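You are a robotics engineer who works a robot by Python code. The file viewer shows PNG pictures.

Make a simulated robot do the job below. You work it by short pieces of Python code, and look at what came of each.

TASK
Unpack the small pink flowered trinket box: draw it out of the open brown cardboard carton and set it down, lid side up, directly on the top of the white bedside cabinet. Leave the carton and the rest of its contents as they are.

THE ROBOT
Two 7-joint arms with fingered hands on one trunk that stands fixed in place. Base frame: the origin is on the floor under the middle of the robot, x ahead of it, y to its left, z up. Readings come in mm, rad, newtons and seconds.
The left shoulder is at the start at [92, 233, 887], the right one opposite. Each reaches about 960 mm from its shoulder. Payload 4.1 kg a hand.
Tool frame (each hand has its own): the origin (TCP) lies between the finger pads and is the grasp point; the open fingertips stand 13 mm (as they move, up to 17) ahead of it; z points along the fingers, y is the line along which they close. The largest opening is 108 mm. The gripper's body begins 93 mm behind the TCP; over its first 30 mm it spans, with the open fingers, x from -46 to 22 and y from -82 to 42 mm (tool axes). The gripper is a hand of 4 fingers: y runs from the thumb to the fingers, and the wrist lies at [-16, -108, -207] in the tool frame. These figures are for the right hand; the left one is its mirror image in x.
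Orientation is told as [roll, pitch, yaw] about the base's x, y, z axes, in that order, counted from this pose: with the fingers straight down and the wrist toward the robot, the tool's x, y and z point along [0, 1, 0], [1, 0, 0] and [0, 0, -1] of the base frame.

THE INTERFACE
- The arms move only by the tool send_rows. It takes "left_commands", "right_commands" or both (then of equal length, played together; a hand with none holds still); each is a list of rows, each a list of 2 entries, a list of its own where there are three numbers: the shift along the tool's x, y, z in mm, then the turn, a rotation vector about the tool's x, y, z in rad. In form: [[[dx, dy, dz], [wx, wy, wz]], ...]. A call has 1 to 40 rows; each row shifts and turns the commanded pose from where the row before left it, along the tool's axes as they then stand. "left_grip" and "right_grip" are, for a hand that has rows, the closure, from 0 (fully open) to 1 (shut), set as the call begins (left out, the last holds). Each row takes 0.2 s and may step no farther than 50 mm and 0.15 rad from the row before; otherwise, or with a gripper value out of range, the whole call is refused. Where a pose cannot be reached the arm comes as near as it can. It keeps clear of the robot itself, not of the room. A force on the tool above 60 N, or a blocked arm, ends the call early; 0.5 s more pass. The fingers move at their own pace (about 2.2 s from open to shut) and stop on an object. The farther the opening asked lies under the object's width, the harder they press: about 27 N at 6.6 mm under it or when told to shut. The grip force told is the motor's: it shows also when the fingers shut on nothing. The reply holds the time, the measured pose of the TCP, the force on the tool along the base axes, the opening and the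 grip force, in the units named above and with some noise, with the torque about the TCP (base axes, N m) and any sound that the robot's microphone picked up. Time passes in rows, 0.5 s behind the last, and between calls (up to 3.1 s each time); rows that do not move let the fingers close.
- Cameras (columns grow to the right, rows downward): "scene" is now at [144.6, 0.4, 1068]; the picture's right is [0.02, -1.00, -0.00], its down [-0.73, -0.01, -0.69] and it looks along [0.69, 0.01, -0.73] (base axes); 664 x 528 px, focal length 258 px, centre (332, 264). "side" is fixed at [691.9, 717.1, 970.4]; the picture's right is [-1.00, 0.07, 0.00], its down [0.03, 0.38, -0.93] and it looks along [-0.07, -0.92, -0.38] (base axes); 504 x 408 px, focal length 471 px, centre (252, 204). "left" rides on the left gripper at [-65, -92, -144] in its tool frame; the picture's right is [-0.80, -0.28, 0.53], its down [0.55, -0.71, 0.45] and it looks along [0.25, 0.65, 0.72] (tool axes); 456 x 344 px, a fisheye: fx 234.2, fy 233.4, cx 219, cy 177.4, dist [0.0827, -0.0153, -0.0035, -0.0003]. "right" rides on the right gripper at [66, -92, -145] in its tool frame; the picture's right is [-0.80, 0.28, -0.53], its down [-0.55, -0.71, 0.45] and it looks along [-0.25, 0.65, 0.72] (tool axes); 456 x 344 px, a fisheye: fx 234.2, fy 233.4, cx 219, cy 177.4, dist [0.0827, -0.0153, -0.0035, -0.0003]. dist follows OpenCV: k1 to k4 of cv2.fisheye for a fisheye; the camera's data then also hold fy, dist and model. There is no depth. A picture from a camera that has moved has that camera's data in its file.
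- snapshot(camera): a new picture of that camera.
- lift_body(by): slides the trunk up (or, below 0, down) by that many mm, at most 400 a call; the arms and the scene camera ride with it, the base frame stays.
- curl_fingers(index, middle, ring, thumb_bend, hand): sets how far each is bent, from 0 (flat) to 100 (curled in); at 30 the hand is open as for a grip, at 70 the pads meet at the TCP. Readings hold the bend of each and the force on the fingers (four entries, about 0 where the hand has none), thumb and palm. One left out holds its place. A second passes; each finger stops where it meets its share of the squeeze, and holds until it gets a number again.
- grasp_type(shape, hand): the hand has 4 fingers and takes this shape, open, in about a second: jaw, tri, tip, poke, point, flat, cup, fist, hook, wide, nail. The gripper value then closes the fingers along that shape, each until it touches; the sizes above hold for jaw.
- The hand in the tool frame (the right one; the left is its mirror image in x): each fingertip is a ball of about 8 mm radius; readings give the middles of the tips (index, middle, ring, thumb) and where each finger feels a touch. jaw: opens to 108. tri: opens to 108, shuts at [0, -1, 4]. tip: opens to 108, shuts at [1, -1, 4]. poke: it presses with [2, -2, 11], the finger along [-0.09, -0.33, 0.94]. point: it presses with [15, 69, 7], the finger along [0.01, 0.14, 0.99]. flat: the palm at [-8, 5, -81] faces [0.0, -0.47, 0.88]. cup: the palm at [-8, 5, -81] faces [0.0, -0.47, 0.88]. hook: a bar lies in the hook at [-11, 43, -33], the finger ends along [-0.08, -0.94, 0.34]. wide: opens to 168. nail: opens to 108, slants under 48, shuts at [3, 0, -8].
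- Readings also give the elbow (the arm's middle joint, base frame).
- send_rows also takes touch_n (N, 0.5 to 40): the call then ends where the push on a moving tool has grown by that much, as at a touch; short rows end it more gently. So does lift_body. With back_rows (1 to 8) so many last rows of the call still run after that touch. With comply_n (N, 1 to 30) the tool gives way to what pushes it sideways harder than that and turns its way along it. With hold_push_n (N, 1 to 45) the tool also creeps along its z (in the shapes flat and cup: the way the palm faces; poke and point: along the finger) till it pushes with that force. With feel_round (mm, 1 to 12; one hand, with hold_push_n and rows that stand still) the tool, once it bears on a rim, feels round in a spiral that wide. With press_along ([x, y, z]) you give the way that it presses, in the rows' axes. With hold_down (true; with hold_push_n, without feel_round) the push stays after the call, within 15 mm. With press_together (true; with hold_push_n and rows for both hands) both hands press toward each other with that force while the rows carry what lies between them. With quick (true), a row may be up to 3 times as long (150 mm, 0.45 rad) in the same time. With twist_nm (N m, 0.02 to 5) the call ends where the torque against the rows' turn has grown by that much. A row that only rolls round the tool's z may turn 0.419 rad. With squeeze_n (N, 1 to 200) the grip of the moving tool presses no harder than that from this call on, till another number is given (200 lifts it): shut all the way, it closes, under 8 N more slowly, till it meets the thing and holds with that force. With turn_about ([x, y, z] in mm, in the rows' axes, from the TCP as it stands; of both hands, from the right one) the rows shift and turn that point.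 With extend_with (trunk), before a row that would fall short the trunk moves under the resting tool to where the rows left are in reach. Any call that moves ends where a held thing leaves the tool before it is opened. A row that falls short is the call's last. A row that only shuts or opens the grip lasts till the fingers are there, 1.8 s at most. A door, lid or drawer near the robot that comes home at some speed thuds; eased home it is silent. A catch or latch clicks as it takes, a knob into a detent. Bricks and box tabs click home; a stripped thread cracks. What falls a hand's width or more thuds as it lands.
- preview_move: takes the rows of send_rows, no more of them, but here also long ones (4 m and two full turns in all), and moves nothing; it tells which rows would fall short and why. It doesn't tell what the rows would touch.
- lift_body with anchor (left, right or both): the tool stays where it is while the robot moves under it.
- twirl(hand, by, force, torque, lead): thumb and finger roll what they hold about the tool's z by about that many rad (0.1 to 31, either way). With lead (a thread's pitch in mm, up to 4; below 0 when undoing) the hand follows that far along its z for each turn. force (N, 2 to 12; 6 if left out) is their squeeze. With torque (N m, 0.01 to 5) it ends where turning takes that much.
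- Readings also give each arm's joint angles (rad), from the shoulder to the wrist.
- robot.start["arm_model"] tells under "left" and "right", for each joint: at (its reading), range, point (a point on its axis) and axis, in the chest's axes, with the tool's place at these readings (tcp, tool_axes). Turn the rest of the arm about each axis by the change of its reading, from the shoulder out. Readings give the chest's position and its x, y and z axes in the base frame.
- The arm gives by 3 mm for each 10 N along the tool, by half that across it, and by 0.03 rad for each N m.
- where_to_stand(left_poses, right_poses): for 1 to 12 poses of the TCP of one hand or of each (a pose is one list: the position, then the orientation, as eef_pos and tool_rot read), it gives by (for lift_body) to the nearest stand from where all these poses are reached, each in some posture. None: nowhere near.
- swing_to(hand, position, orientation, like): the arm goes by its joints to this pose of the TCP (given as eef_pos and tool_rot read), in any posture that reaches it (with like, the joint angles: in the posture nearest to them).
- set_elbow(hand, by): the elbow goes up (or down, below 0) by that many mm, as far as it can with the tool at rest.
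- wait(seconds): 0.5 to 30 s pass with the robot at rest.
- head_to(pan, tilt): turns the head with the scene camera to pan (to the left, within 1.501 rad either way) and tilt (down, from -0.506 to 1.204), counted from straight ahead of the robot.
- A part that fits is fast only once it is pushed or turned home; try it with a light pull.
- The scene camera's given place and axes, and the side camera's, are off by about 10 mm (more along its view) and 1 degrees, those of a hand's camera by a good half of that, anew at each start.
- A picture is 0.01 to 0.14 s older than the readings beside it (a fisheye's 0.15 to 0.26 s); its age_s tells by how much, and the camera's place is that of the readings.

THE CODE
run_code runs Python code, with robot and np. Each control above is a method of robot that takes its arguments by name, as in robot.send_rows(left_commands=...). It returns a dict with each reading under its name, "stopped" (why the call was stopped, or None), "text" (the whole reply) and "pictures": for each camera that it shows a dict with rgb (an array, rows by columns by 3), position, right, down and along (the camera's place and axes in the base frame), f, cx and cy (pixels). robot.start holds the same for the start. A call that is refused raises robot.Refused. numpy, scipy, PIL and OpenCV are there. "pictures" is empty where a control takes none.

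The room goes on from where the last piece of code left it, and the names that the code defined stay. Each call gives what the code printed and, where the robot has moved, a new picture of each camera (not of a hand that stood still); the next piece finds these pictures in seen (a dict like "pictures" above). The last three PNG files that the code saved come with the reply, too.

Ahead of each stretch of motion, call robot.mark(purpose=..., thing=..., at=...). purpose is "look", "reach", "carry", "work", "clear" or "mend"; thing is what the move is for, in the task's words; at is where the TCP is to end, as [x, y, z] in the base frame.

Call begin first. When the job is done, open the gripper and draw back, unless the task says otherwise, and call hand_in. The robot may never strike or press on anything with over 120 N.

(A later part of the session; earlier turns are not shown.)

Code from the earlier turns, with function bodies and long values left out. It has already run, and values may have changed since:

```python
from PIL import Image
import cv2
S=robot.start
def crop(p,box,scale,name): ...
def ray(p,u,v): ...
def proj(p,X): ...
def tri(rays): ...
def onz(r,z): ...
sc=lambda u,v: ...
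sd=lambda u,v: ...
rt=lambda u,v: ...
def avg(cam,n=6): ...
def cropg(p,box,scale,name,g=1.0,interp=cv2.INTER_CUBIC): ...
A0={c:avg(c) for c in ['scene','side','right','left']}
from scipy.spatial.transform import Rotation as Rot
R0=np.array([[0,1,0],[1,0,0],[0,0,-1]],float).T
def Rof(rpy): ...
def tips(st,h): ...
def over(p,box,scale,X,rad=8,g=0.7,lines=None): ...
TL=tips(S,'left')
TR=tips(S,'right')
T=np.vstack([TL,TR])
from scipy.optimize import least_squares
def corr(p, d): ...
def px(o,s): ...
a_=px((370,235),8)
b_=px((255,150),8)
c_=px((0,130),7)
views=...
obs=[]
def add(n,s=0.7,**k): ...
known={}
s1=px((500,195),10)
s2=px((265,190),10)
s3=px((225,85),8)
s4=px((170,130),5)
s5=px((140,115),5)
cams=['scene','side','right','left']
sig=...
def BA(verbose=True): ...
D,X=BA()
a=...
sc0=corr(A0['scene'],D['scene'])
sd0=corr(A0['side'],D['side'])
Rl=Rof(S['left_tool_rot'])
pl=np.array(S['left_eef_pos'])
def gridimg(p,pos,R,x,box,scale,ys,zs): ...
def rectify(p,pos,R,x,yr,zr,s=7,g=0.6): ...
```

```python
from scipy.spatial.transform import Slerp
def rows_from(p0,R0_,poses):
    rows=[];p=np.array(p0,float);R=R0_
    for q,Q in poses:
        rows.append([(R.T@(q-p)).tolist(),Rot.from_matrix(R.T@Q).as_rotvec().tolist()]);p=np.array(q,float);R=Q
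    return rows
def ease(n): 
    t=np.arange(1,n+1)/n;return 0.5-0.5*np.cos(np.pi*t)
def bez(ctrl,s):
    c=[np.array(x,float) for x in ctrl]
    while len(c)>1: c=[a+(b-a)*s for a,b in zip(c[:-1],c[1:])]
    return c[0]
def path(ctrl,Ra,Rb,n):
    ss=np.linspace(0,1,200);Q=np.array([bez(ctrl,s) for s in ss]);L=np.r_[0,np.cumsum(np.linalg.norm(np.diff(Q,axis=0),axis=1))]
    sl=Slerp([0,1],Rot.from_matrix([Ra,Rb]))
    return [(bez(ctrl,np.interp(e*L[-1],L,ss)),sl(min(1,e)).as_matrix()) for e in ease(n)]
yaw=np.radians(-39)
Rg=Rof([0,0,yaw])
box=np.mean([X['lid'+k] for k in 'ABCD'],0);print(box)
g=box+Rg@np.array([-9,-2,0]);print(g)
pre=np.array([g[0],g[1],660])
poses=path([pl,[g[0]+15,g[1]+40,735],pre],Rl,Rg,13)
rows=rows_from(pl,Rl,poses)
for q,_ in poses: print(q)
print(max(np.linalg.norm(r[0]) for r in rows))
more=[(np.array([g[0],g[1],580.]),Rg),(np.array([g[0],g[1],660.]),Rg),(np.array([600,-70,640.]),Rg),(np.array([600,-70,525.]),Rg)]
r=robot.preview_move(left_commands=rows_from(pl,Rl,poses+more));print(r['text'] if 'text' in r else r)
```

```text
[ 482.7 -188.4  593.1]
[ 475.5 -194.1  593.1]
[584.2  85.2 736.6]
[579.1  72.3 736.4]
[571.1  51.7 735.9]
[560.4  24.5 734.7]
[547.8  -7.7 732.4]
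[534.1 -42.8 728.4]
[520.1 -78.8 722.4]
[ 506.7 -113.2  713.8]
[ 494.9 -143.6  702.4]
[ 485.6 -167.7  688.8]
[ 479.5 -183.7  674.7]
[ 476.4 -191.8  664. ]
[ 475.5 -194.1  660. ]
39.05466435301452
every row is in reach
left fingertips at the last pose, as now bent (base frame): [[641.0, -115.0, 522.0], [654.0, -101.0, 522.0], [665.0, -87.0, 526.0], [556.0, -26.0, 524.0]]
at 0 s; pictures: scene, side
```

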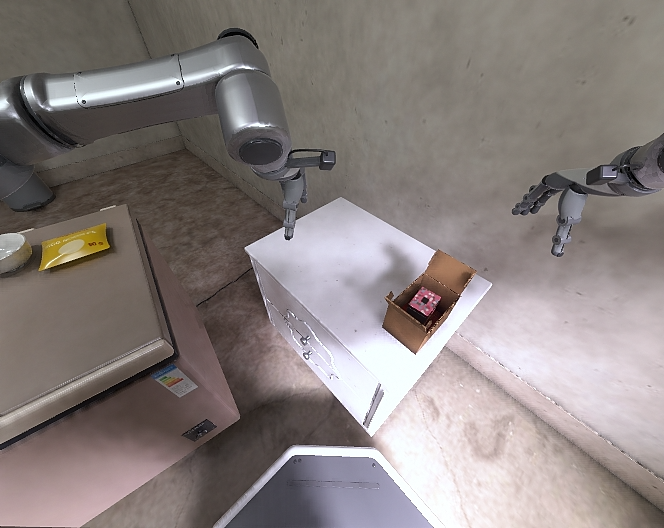

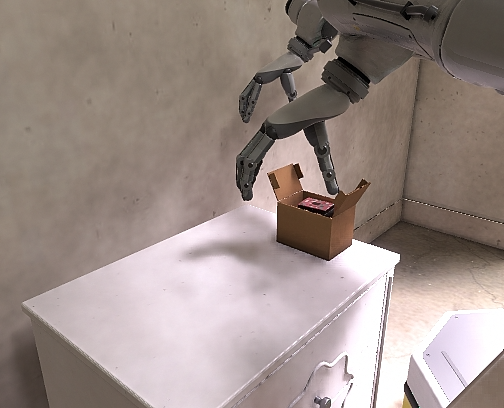

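```python
robot.mark(purpose="reach",thing="small pink flowered trinket box",at=pre.round(0).tolist())
r1=robot.send_rows(left_commands=rows,left_grip=0.29)
print(r1['text'])
cmd=(pre.copy(),Rg.copy())
```

```text
time: 3.6
left_eef_pos: [475.7, -191.6, 661.6]
left_tool_rot: [-0.005, 0.003, -0.674]
left_contact_force: [0.7, -0.2, -0.6]
left_torque: [0.0, -0.04, -0.02]
left_gripper_width: 77.6
left_grip_force: 0.2
left_shape: jaw
left_bend: [42.0, 42.0, 42.0, 41.0]
left_finger forces: [0.0, 0.1, 0.0, 0.0, 0.0, 0.0]
left_fingertips: [[-9.0, 45.8, 5.6], [10.3, 46.2, 4.2], [26.7, 47.4, 0.2], [4.7, -46.3, 2.5]]
left_joint angles: [1.543, 0.323, -1.204, 1.763, -2.149, 1.323, -2.03]
left_elbow: [477.4, 214.0, 884.9]
right_eef_pos: [556.0, -380.7, 737.2]
right_tool_rot: [0.002, 0.001, -0.001]
right_contact_force: [0.0, 0.2, 0.3]
right_torque: [0.02, -0.02, 0.02]
right_gripper_width: 107.7
right_grip_force: 0.0
right_shape: jaw
right_bend: [30.0, 30.0, 30.0, 30.0]
right_finger forces: [0.0, 0.1, 0.0, 0.0, 0.0, 0.0]
right_fingertips: [[9.3, 60.8, 4.6], [-10.0, 60.6, 3.6], [-28.1, 61.1, -0.5], [-6.5, -61.6, 1.6]]
right_joint angles: [0.7, 1.545, -0.419, 1.95, -1.808, 1.246, -2.513]
right_elbow: [194.2, -604.1, 897.7]
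left joints allow a turn about the tool's z of: [0.698, -1.396]
trunk travel left (down, up): [-375.0, 565.0]
chest position: [2.9, -1.9, 867.9]
chest axes: [[1.0, 0.0, -0.0038], [0.0, 1.0, 0.0022], [0.0038, -0.0022, 1.0]]
head pan, tilt: [0.017, 0.81]
at 4 s; pictures: scene, left, side
```

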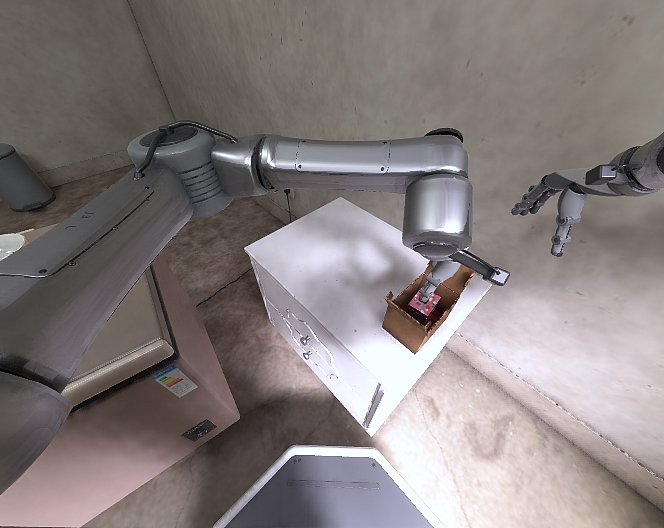

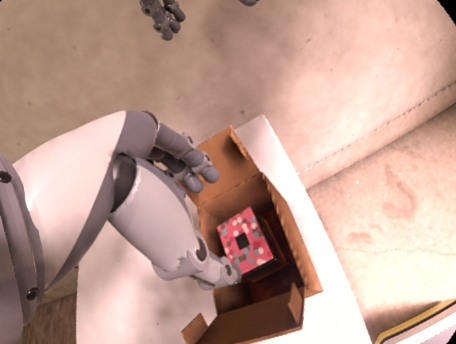

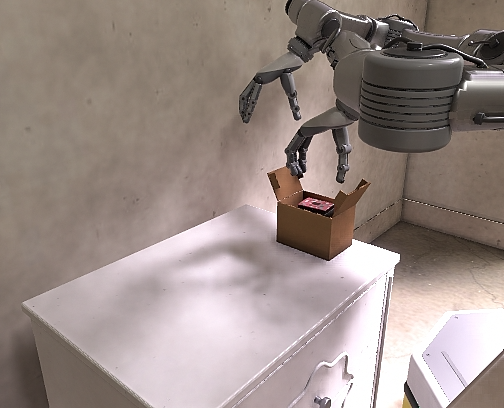

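```python
A1={c:avg(c) for c in ['scene','side','left']}
rs=robot.snapshot(camera='left');print(rs.keys()); print(rs['text'][:600])
print(A1['left']['position'],seen['left']['position'])
T1=tips(r1,'left')
lid=[X['lid'+k] for k in 'ABCDA'];rim=[X['rim'+k] for k in ['FL','FR','NR','NL','FL']]
l1=corr(A1['left'],D['left']);sd1=corr(A1['side'],D['side'])
Image.fromarray(over(l1,(170,115,330,344),6,T1,lines=[lid,rim],g=0.6)).save('a.png')
cropg(A1['left'],(190,160,330,320),8,'b.png',0.6)
Image.fromarray(over(sd1,(260,110,380,265),8,T1,lines=[lid,rim],g=0.6)).save('c.png')
```

```text
dict_keys(['stopped', 'text', 'taken', 'pictures'])
taken
[ 363.9 -189.4  805.3] [ 363.9 -189.4  805.3]
at 4 s; pictures: a.png, b.png, c.png
```

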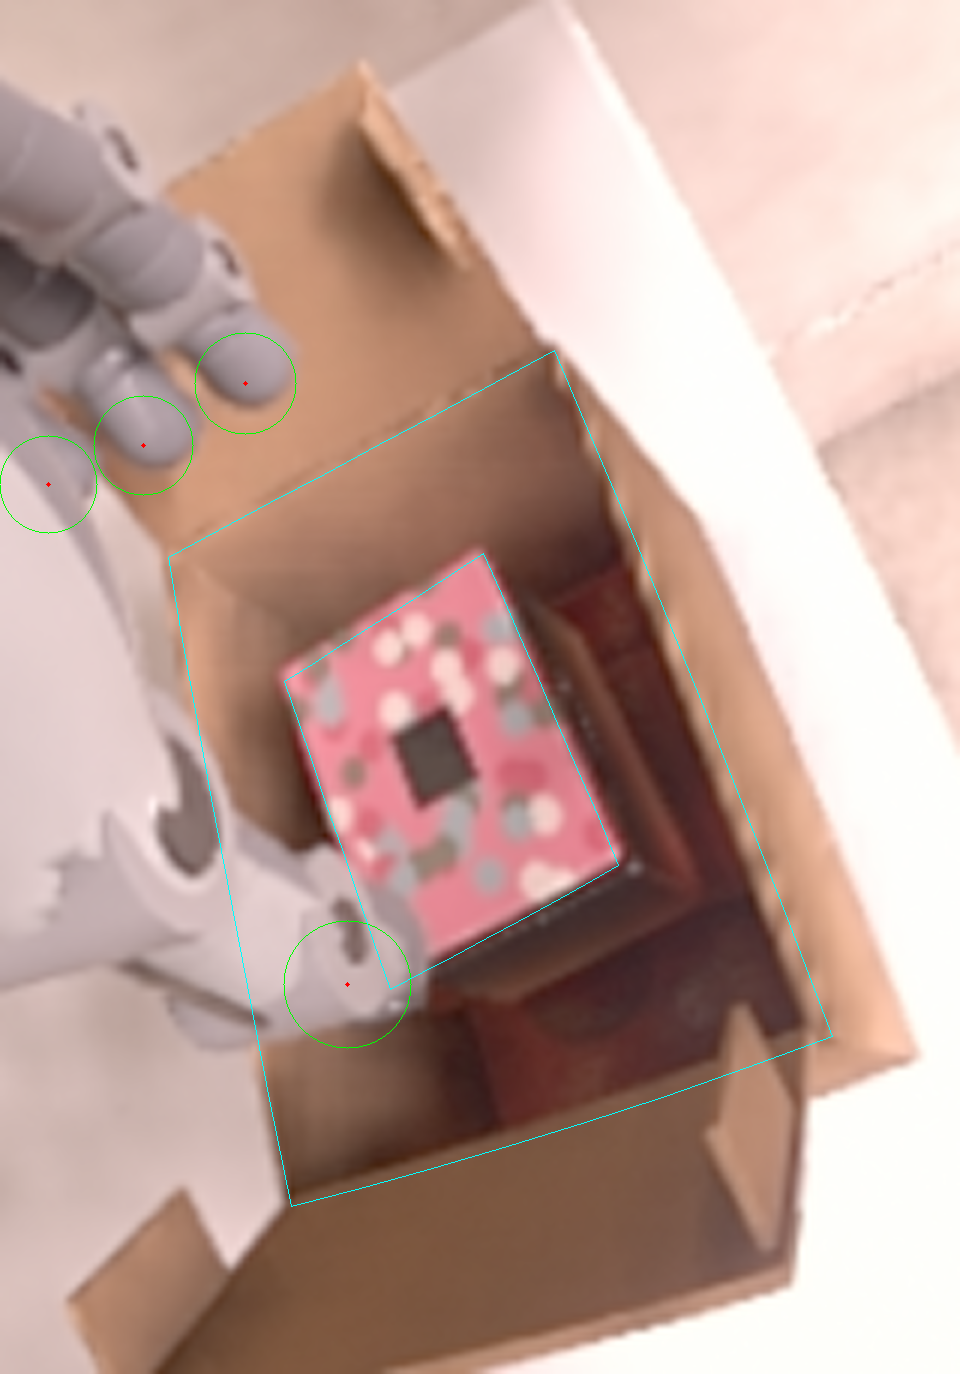

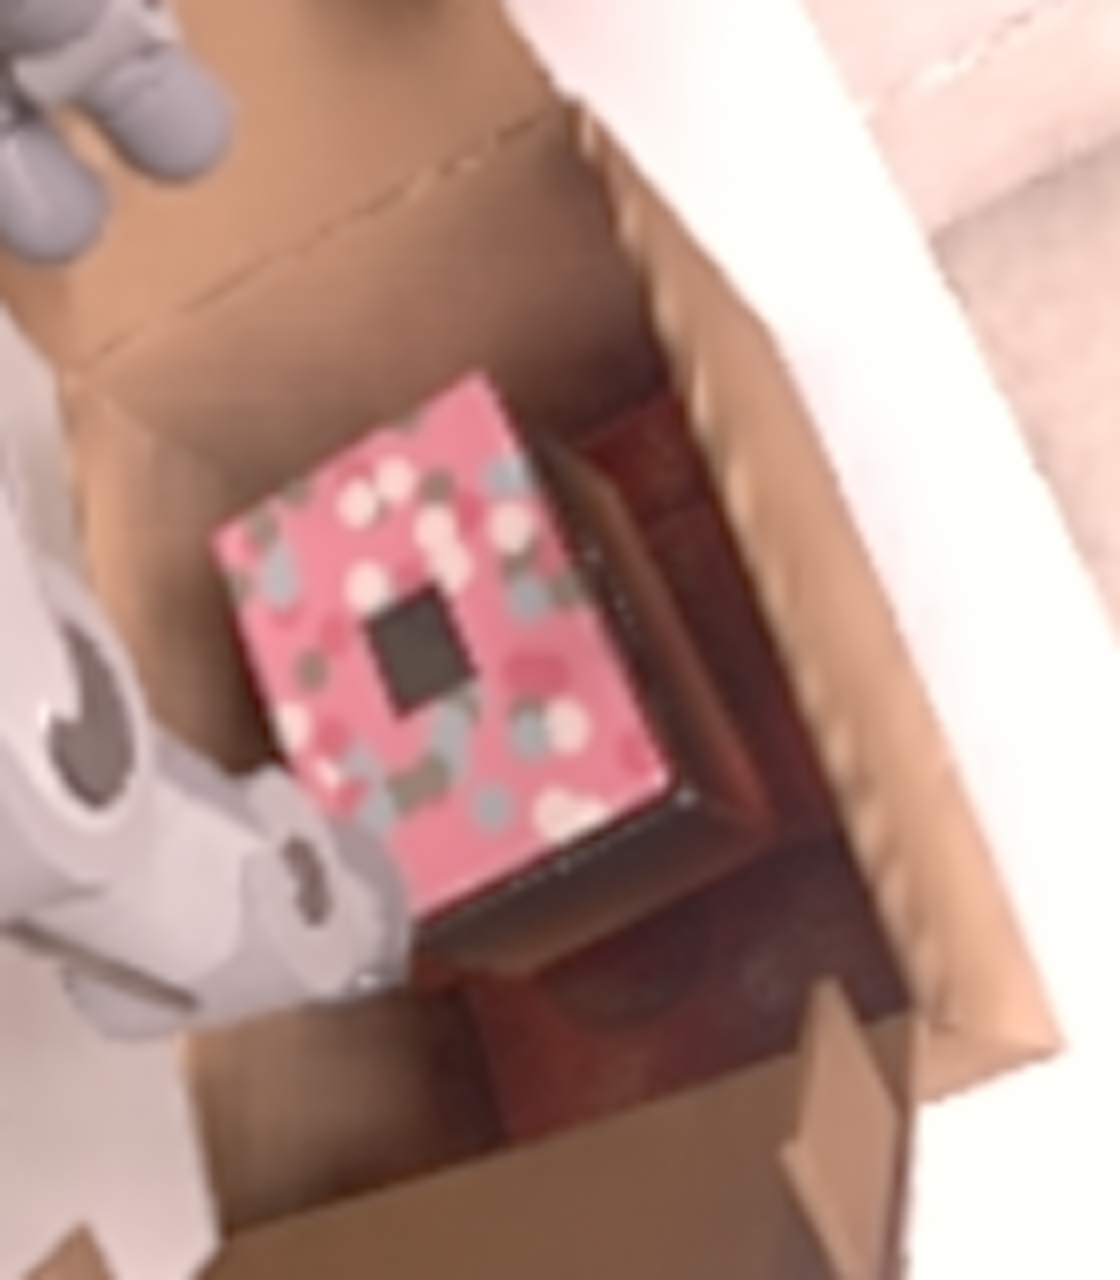

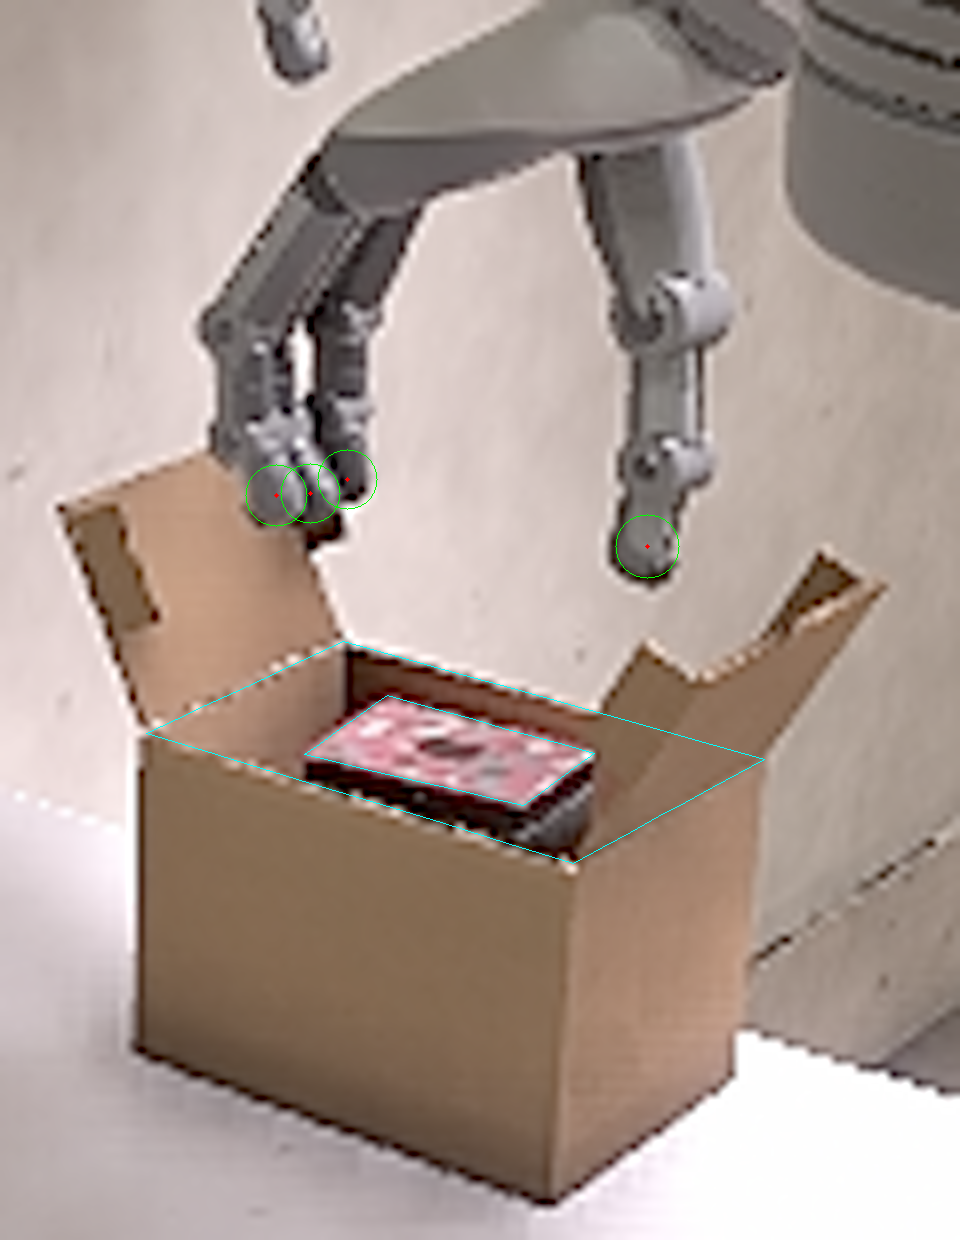

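```python
views['left1']=('left',A1['left']);views['side1']=('side',A1['side'])
e=px((190,160),8);f=px((170,115),6);h=px((260,110),8)
add('lidA',0.4,left1=e(210,540));add('lidB',0.4,left1=e(482,367));add('lidC',0.4,left1=e(671,777))
add('rimFR',0.7,left1=e(572,100));add('rimFL',1.0,left1=e(62,378));add('rimNL',1.0,left1=e(218,1240))
add('botNR',0.6,left1=e(1070,1047));add('botFR',0.8,left1=e(765,325))
add('flapFR',0.6,left1=f(362,60));add('flapNR',0.7,left1=f(792,1285))
for i,n in enumerate(['Li1','Lm1','Lr1','Lt1']): known[n]=T1[i]
add('Li1',1.0,left1=f(249,368),side1=h(346,476));add('Lm1',1.0,left1=f(150,428),side1=h(311,493));add('Lr1',1.0,side1=h(275,497));add('Lt1',1.0,side1=h(645,552),left1=f(368,965))
D,X=BA()
l1=corr(A1['left'],D['left'])
zt=np.mean([X['lid'+k][2] for k in 'ABCD'])
def zunder(p,uv,xy):
    o,d=ray(p,*uv);t=((xy[:2]-o[:2])@d[:2])/(d[:2]@d[:2]);return o+t*d
print('bottom C',zunder(l1,e(778,840),X['lidC']),'B',zunder(l1,e(608,480),X['lidB']),'D',zunder(l1,e(520,978),X['lidD']),'seam',zunder(l1,e(686,795),X['lidC']))
pm=np.array(r1['left_eef_pos']);Rm=Rof(r1['left_tool_rot'])
for k in ['lidA','lidB','lidC','lidD','rimFL','rimFR','rimNL','rimNR']: print(k,Rg.T@(X[k]-pm))
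for k,uv in dict(A=e(210,540),B=e(482,367),C=e(671,777),CD=e(415,915),AD=e(290,770)).items(): print(k,Rg.T@(onz(ray(l1,*uv),zt)-pm))
for k,uv in dict(far1=e(200,302),far2=e(530,130),near1=e(230,1232),near2=e(790,1055)).items(): print(k,Rg.T@(onz(ray(l1,*uv),594.5)-pm))
print('cmd',Rg.T@(pre-pm))
sd1=corr(A1['side'],D['side'])
Image.fromarray(rectify(sd1,pm,Rm,10,(-90,100),(-110,90),s=6)).save('a.png')
```

```text
scene [-4.   4.9 15.3] [-0.  -0.2 -0.4]
side [ 3.6 -0.8  3.2] [-0.1  0.3  0.1]
right [ 0.4 -1.4  6.4] [-0.3 -0.1 -0.3]
left [-1.1  5.6 -7.5] [0.2 0.5 0.5]
botFR [ 496.5 -268.5  505.8]
botNL [ 468.1 -106.8  503. ]
botNR [ 402.6 -173.9  501.8]
cabFL [1034.    -7.6  498.8]
cabFR [ 612.6 -426.1  499.7]
flapFL [ 584.1 -225.5  651.9]
flapFR [ 519.4 -289.5  651.8]
flapNL [449.2 -89.1 650. ]
flapNR [ 383.  -150.9  652.6]
lidA [ 522.  -189.6  594. ]
lidB [ 492.7 -226.   595.1]
lidC [ 445.  -186.2  592.7]
lidD [ 472.  -150.   594.3]
rimFL [ 561.7 -202.5  595.6]
rimFR [ 497.3 -267.   595.4]
rimNL [ 469.9 -109.6  596.7]
rimNR [ 402.7 -174.8  594.6]
[('left1', 'Lt1', [-2.0, 1.1])]
bottom C [ 445.  -185.   545.5] B [ 492.9 -225.2  546.8] D [ 472.2 -150.9  544.9] seam [ 445.  -185.1  585.6]
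lidA [30.7 34.7 67.6]
lidB [-16.   34.8  66.5]
lidC [-15.1 -27.3  68.9]
lidD [ 30.  -29.1  67.3]
rimFL [45.7 73.7 66. ]
rimFR [-45.   64.2  66.2]
rimNL [ 60.1 -56.2  64.9]
rimNR [-32.9 -67.3  67. ]
A [30.9 34.8 67.6]
B [-15.9  35.5  67.6]
C [-15.5 -27.7  67.6]
CD [ 21.4 -28.   67.6]
AD [30.8 -2.3 67.6]
far1 [19.4 71.6 67.1]
far2 [-37.4  64.5  67.1]
near1 [ 59.6 -55.2  67.1]
near2 [-14.7 -63.5  67.1]
cmd [-2.1  1.4  1.6]
at 4 s; pictures: a.png
```

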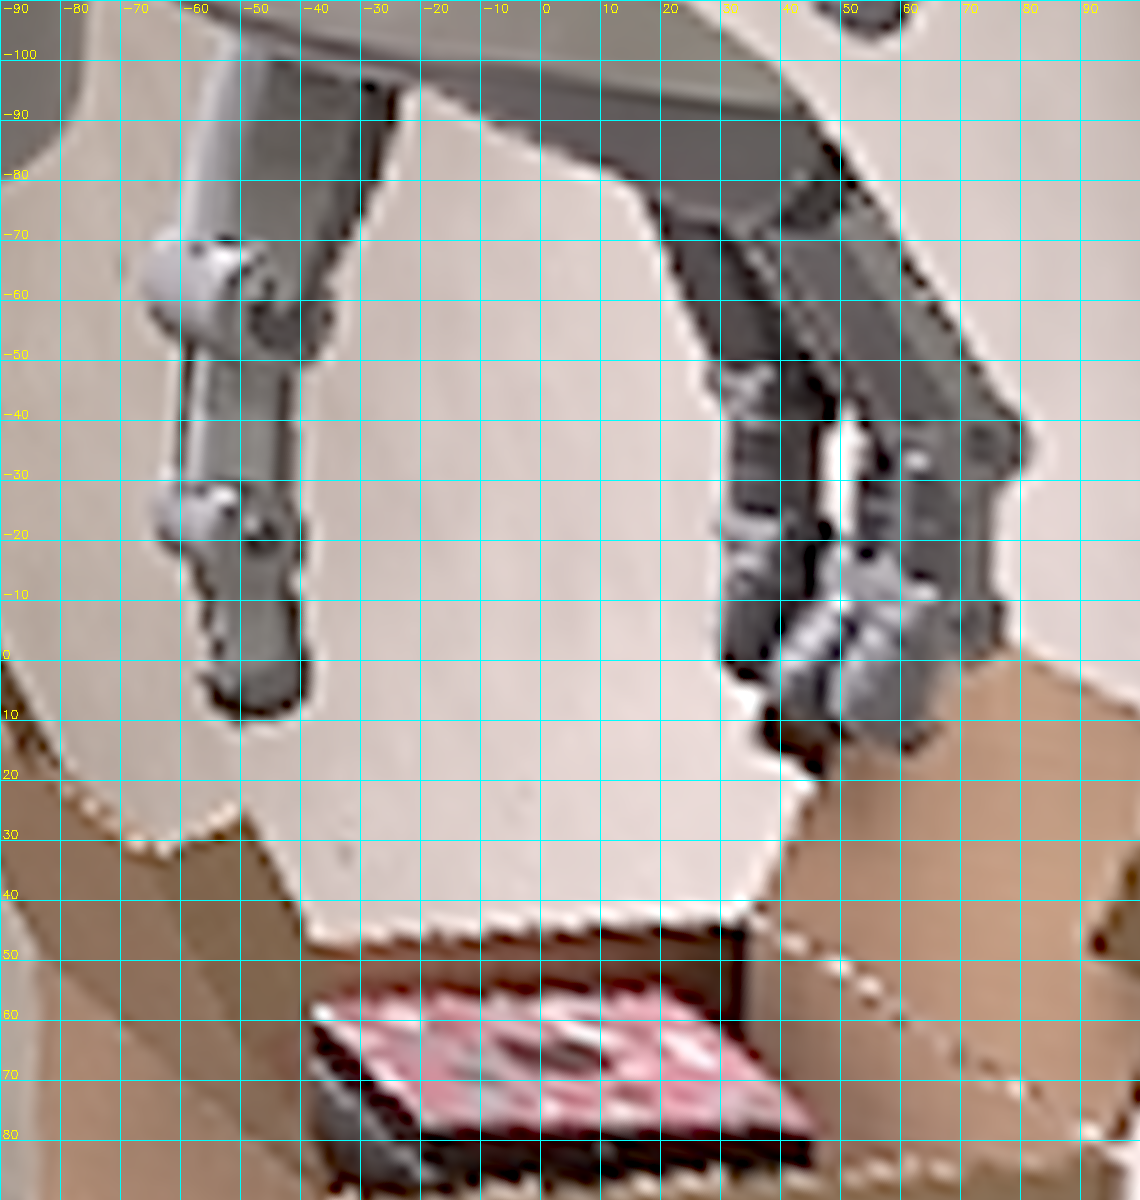

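```python
def go(target,n,Rt=None,ctrl=None,**k):
    global cmd
    Rt=cmd[1] if Rt is None else Rt
    poses=path([cmd[0]]+(ctrl or [])+[np.array(target,float)],cmd[1],Rt,n)
    r=robot.send_rows(left_commands=rows_from(cmd[0],cmd[1],poses),**k)
    cmd=(np.array(target,float),Rt) if not r['stopped'] else (np.array(r['left_eef_pos']),Rof(r['left_tool_rot']))
    print('stopped',r['stopped'])
    print('\n'.join(l for l in r['text'].split('\n') if not l.startswith(('right','chest','head','trunk'))))
    return r
t=pre+Rg@np.array([0.5,0.8,0]);t[2]=612
robot.mark(purpose="reach",thing="small pink flowered trinket box",at=[round(t[0]),round(t[1]),579])
r2=go(t,5,left_grip=0.33)
pm=np.array(r2['left_eef_pos']);Rm=Rof(r2['left_tool_rot'])
for k in ['lidA','lidB','lidC','lidD','rimFL','rimFR']: print(k,Rg.T@(X[k]-pm))
print('cmd',Rg.T@(cmd[0]-pm))
A2={c:avg(c,4) for c in ['side','left']}
lid=[X['lid'+k] for k in 'ABCDA'];rim=[X['rim'+k] for k in ['FL','FR','NR','NL','FL']]
T2=tips(r2,'left')
Image.fromarray(over(corr(A2['left'],D['left']),(160,100,330,320),5,T2,lines=[lid,rim],g=0.6)).save('a.png')
Image.fromarray(over(corr(A2['side'],D['side']),(260,130,380,265),8,T2,lines=[lid,rim],g=0.6)).save('b.png')
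```

```text
stopped None
time: 4.9
left_eef_pos: [475.3, -194.8, 611.5]
left_tool_rot: [-0.005, 0.003, -0.674]
left_contact_force: [0.3, 0.3, -0.2]
left_torque: [0.01, 0.0, 0.02]
left_gripper_width: 73.3
left_grip_force: 0.0
left_shape: jaw
left_bend: [43.0, 43.0, 43.0, 43.0]
left_finger forces: [0.0, 0.1, 0.0, 0.0, 0.0, 0.1]
left_fingertips: [[-9.3, 43.6, 5.4], [9.5, 43.7, 4.2], [26.7, 45.1, 0.2], [4.8, -43.3, 4.0]]
left_joint angles: [1.484, 0.298, -1.271, 1.752, -2.231, 1.276, -2.004]
left_elbow: [477.0, 213.4, 856.3]
left joints allow a turn about the tool's z of: [0.698, -5.411]
lidA [33.5 33.  17.5]
lidB [-13.3  33.1  16.4]
lidC [-12.4 -29.   18.8]
lidD [ 32.7 -30.8  17.2]
rimFL [48.4 72.  15.9]
rimFR [-42.2  62.5  16.1]
cmd [ 1.1  0.5 -0.5]
at 5 s; pictures: scene, left, side, a.png, b.png
```

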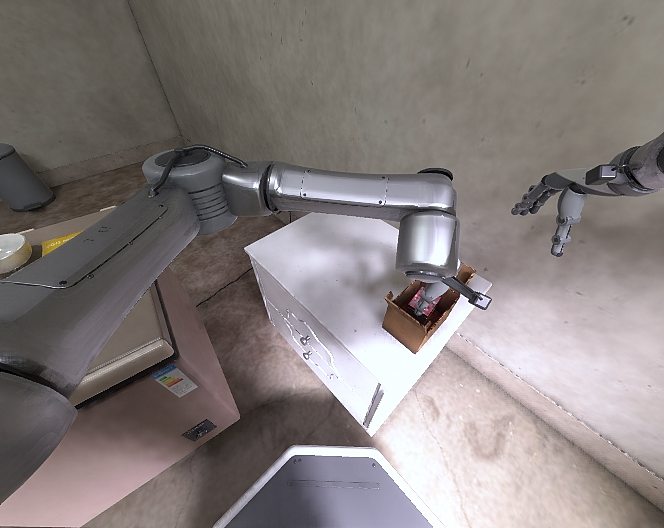

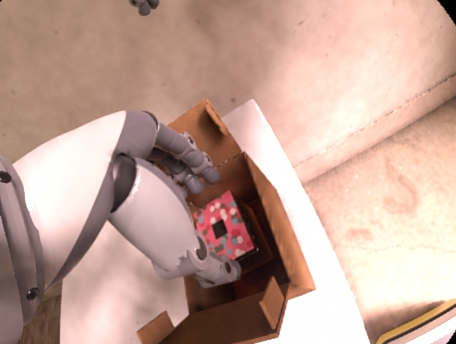

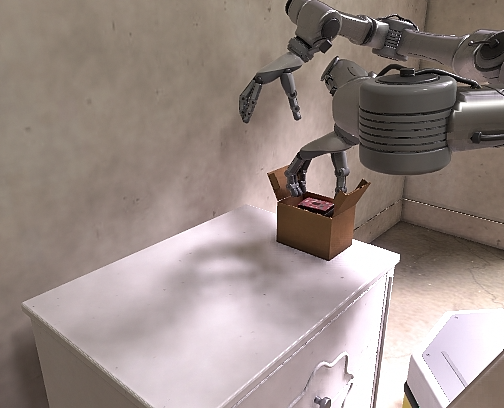

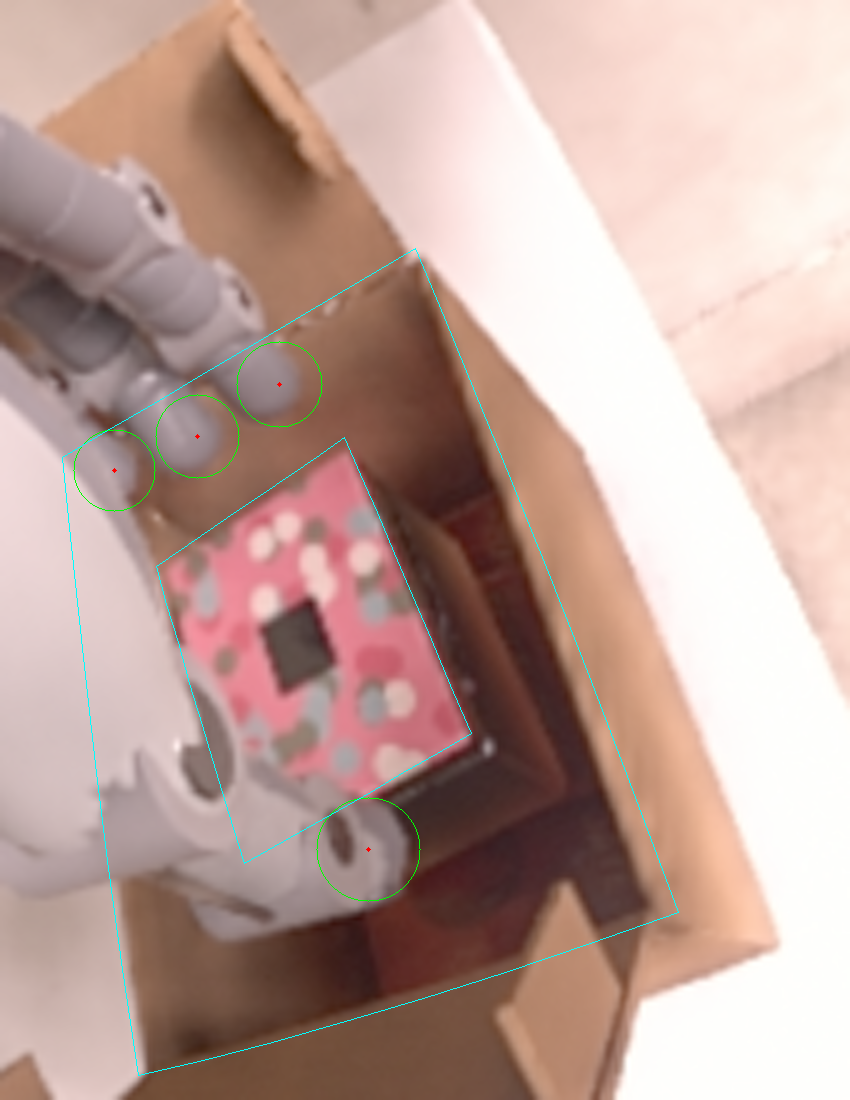

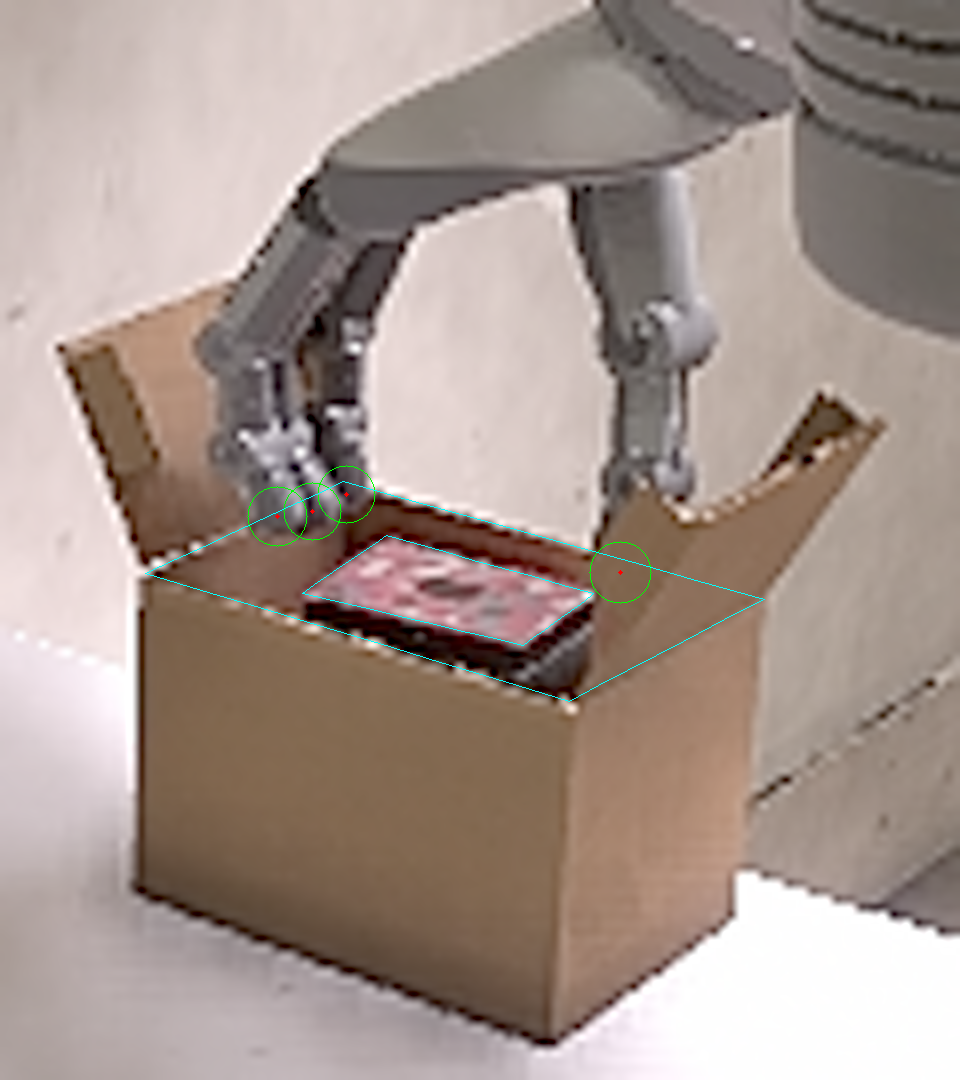

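```python
t=cmd[0].copy();t[2]=579.5
r3=go(t,6,touch_n=3)
A3={c:avg(c,4) for c in ['side','left']}
T3=tips(r3,'left')
Image.fromarray(over(corr(A3['left'],D['left']),(150,80,340,320),5,T3,lines=[lid,rim],g=0.6)).save('a.png')
Image.fromarray(over(corr(A3['side'],D['side']),(260,130,380,265),8,T3,lines=[lid,rim],g=0.6)).save('b.png')
```

```text
stopped None
time: 6.7
left_eef_pos: [476.5, -194.9, 580.9]
left_tool_rot: [-0.005, 0.003, -0.674]
left_contact_force: [0.3, -0.5, -0.7]
left_torque: [0.01, 0.03, 0.02]
left_gripper_width: 73.3
left_grip_force: 0.0
left_shape: jaw
left_bend: [43.0, 43.0, 43.0, 43.0]
left_finger forces: [0.0, 0.1, 0.0, 0.1, 0.0, 0.0]
left_fingertips: [[-9.3, 43.6, 5.4], [9.5, 43.7, 4.2], [26.7, 45.1, 0.2], [4.8, -43.3, 4.0]]
left_joint angles: [1.445, 0.283, -1.314, 1.737, -2.283, 1.241, -1.99]
left_elbow: [475.0, 209.9, 838.2]
left joints allow a turn about the tool's z of: [0.698, -5.411]
at 7 s; pictures: scene, left, side, a.png, b.png
```

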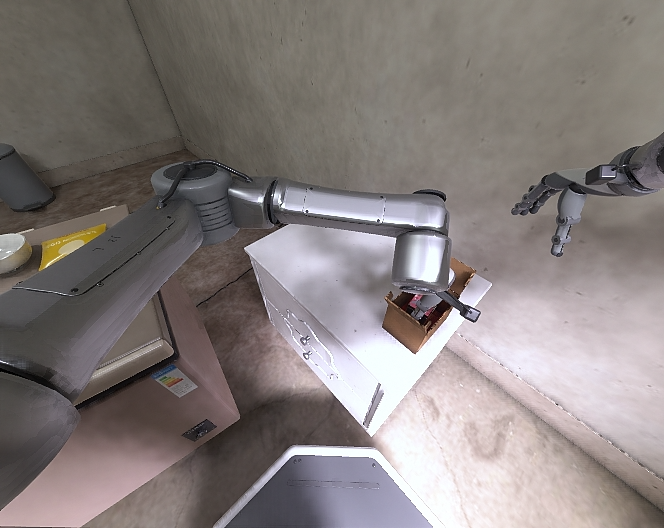

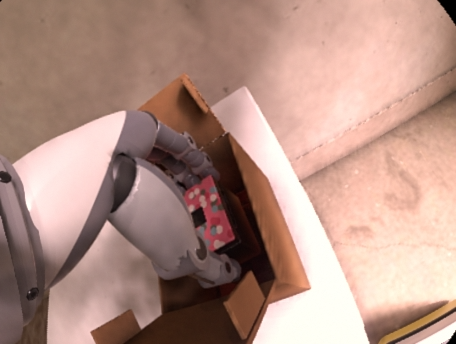

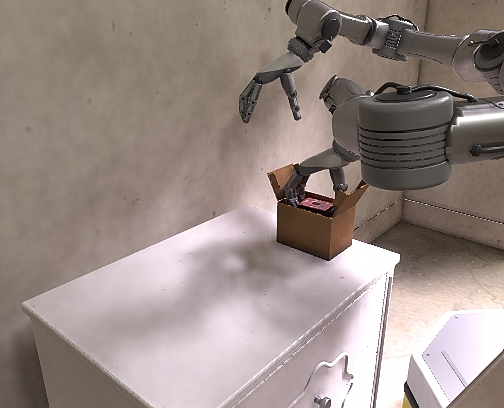

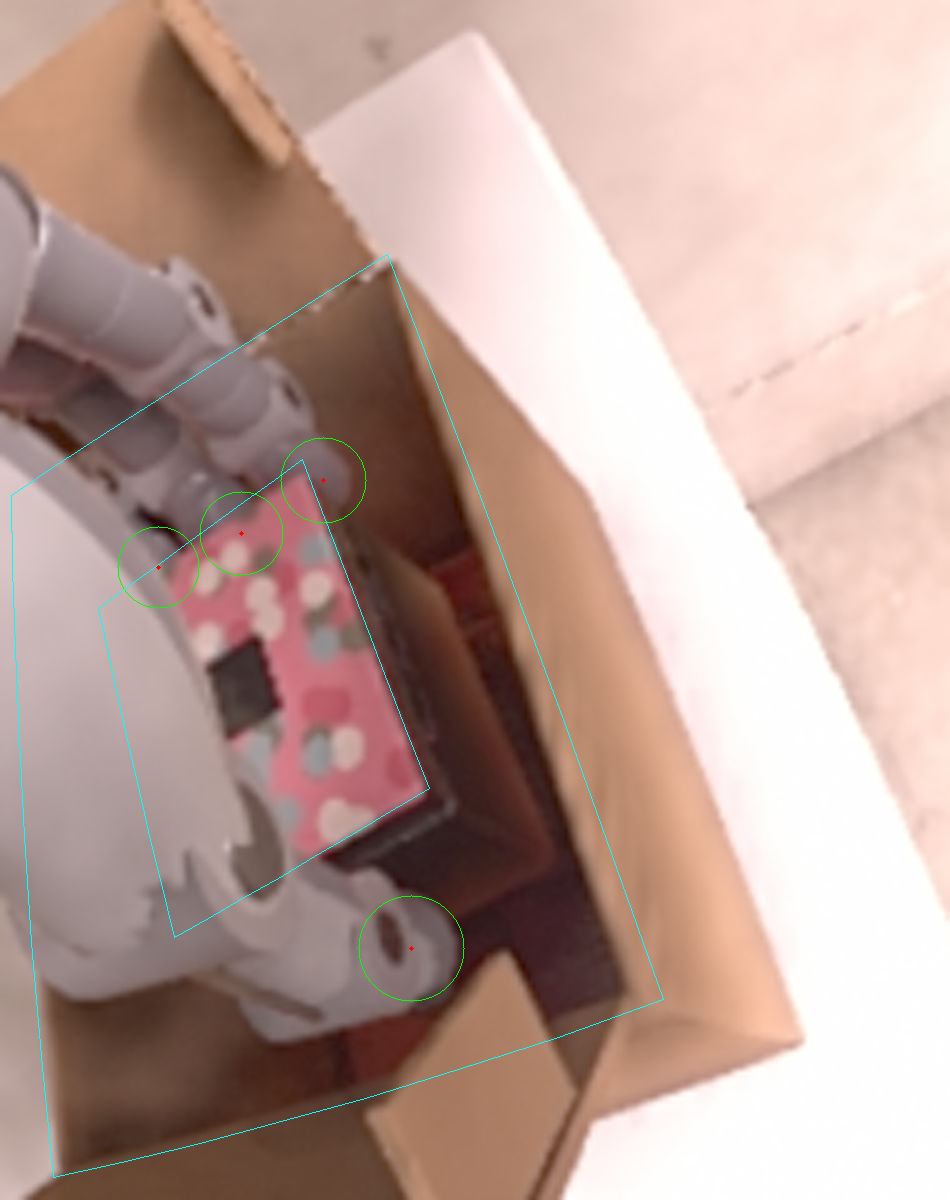

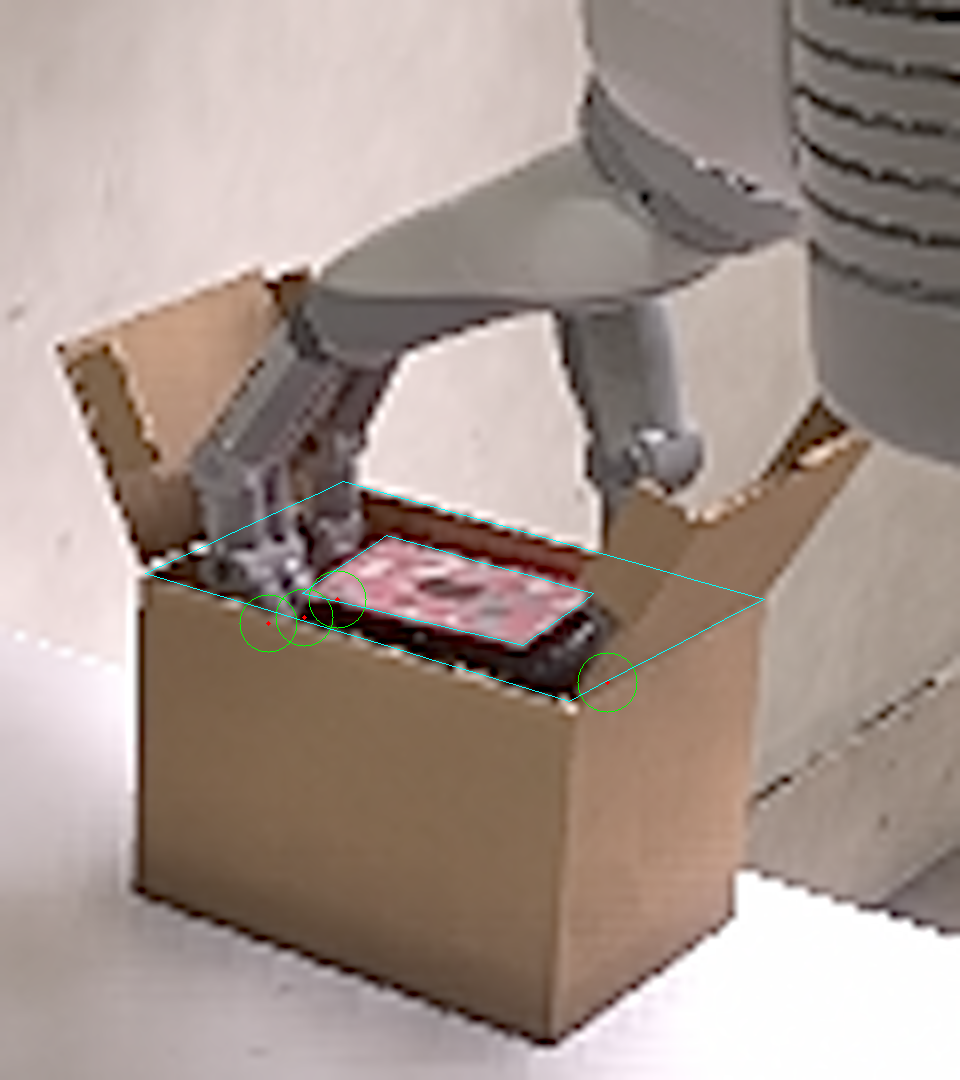

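```python
r4=robot.send_rows(left_commands=[[[0,0,0],[0,0,0]]],left_grip=1.0,squeeze_n=12)
print('\n'.join(l for l in r4['text'].split('\n') if not l.startswith(('right','chest','head','trunk'))))
A4={c:avg(c,4) for c in ['left']}
T4=tips(r4,'left')
Image.fromarray(over(corr(A4['left'],D['left']),(150,80,340,320),5,T4,lines=[lid,rim],g=0.6)).save('a.png')
```

```text
time: 7.8
left_eef_pos: [476.4, -194.9, 581.1]
left_tool_rot: [-0.005, 0.003, -0.674]
left_contact_force: [0.6, -0.7, -0.4]
left_mean force: [0.15, -0.03, -0.09]
left_torque: [0.01, 0.02, 0.0]
left_gripper_width: 59.9
left_grip_force: 11.8
left_shape: jaw
left_bend: [48.0, 48.0, 49.0, 47.0]
left_finger forces: [2.5, 2.2, 1.0, 0.0, 5.8, 0.1]
left_fingertips: [[-9.2, 37.1, 3.8], [9.8, 37.2, 3.8], [27.7, 36.7, 0.7], [3.6, -38.5, 2.2]]
left_touch: [[-8.6, 30.6, 3.7], [10.0, 30.9, 4.3], [28.3, 31.4, 0.6], [3.9, -33.4, 2.9]]
left_joint angles: [1.445, 0.283, -1.314, 1.737, -2.283, 1.241, -1.99]
left_elbow: [472.0, 210.5, 836.4]
left joints allow a turn about the tool's z of: [0.698, -5.411]
at 8 s; pictures: scene, left, side, a.png
```

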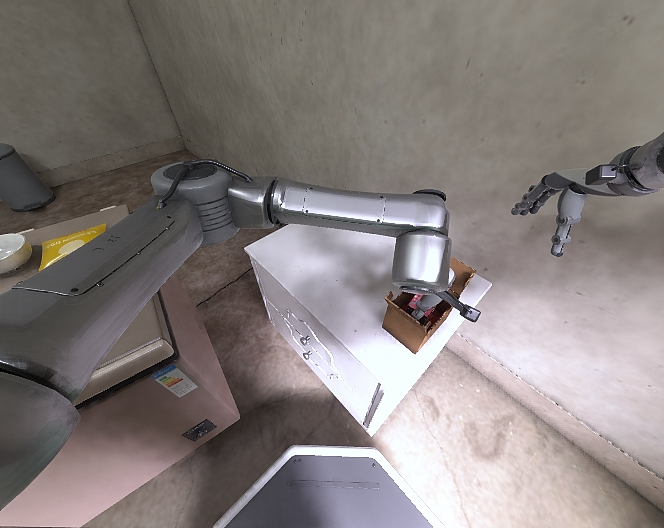

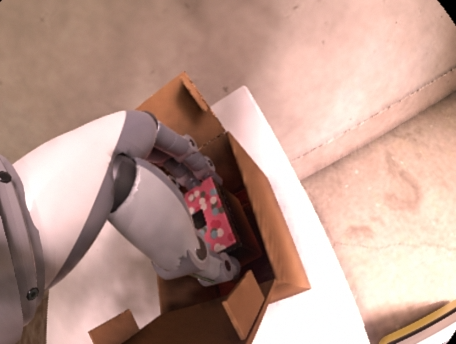

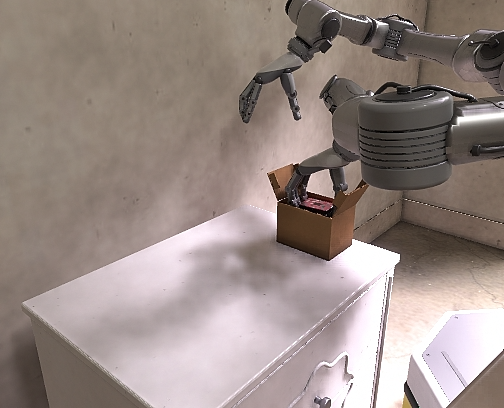

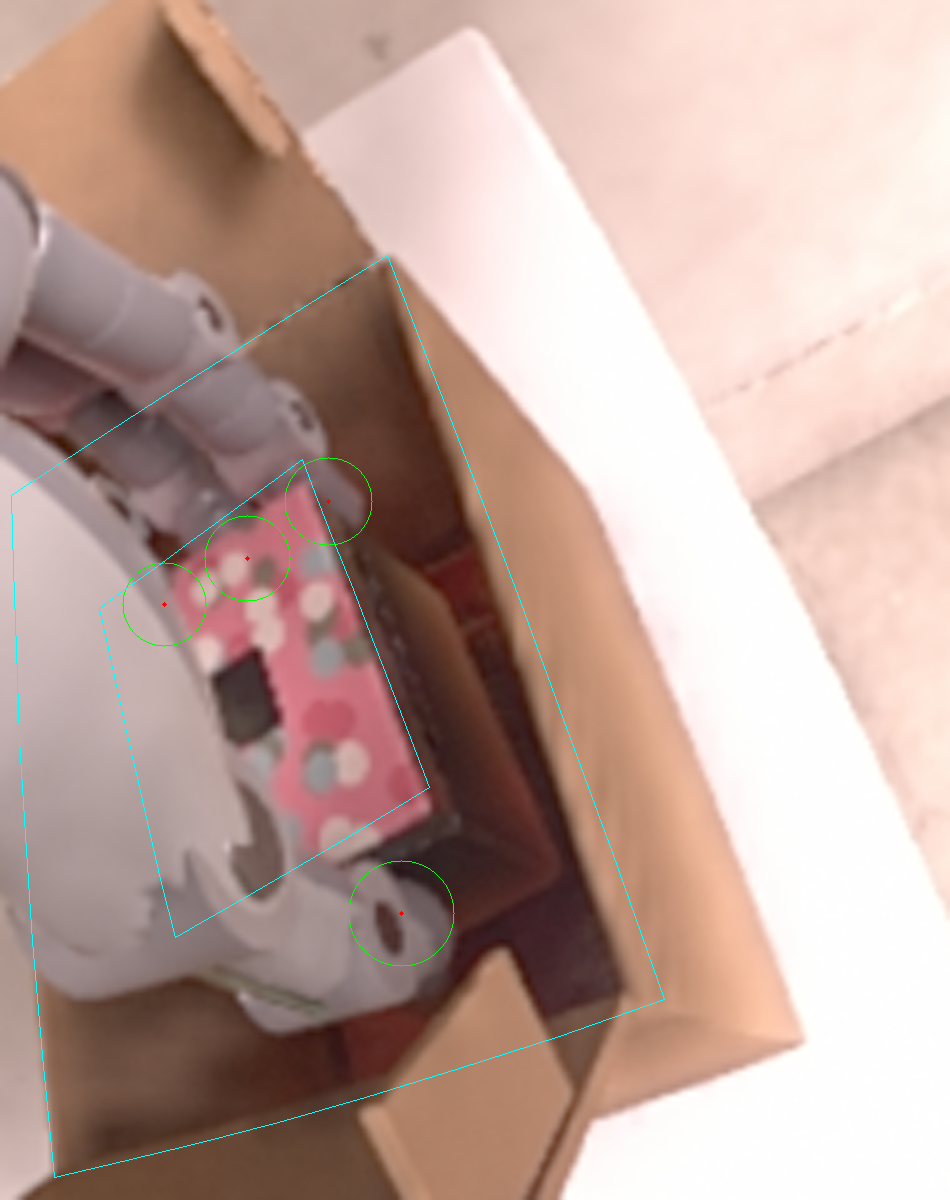

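```python
print('fridge corner',tri([ray(corr(A0['scene'],D['scene']),128,206),ray(corr(A0['left'],D['left']),72,277)]))
place=np.array([585,-85,537.])
robot.mark(purpose="carry",thing="small pink flowered trinket box",at=place.tolist())
t=cmd[0].copy();t[2]=662
r5=go(t,7)
A5={c:avg(c,4) for c in ['side','left']}
Image.fromarray(over(corr(A5['left'],D['left']),(150,100,340,340),5,None,lines=[rim],g=0.6)).save('a.png')
Image.fromarray(over(corr(A5['side'],D['side']),(260,130,380,265),8,None,lines=[rim],g=0.6)).save('b.png')
```

```text
fridge corner (array([752.5, 593.8, 618. ]), [17.6, 17.6])
stopped None
time: 9.9
left_eef_pos: [474.9, -194.5, 661.9]
left_tool_rot: [-0.005, 0.003, -0.674]
left_contact_force: [-0.4, 0.1, -0.3]
left_torque: [-0.02, -0.01, 0.01]
left_gripper_width: 58.0
left_grip_force: 12.3
left_shape: jaw
left_bend: [49.0, 49.0, 49.0, 48.0]
left_finger forces: [5.5, 4.1, 1.6, 0.0, 11.3, 0.1]
left_fingertips: [[-7.5, 36.2, 3.6], [9.4, 37.1, 4.0], [27.7, 36.7, 0.7], [3.5, -37.5, 2.9]]
left_touch: [[-8.3, 30.4, 3.3], [8.8, 30.9, 4.2], [28.4, 30.7, 0.4], [3.5, -31.8, 2.8]]
left_joint angles: [1.552, 0.323, -1.213, 1.763, -2.143, 1.316, -2.023]
left_elbow: [474.0, 213.3, 885.8]
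left joints allow a turn about the tool's z of: [0.698, -1.396]
at 10 s; pictures: scene, left, side, a.png, b.png
```

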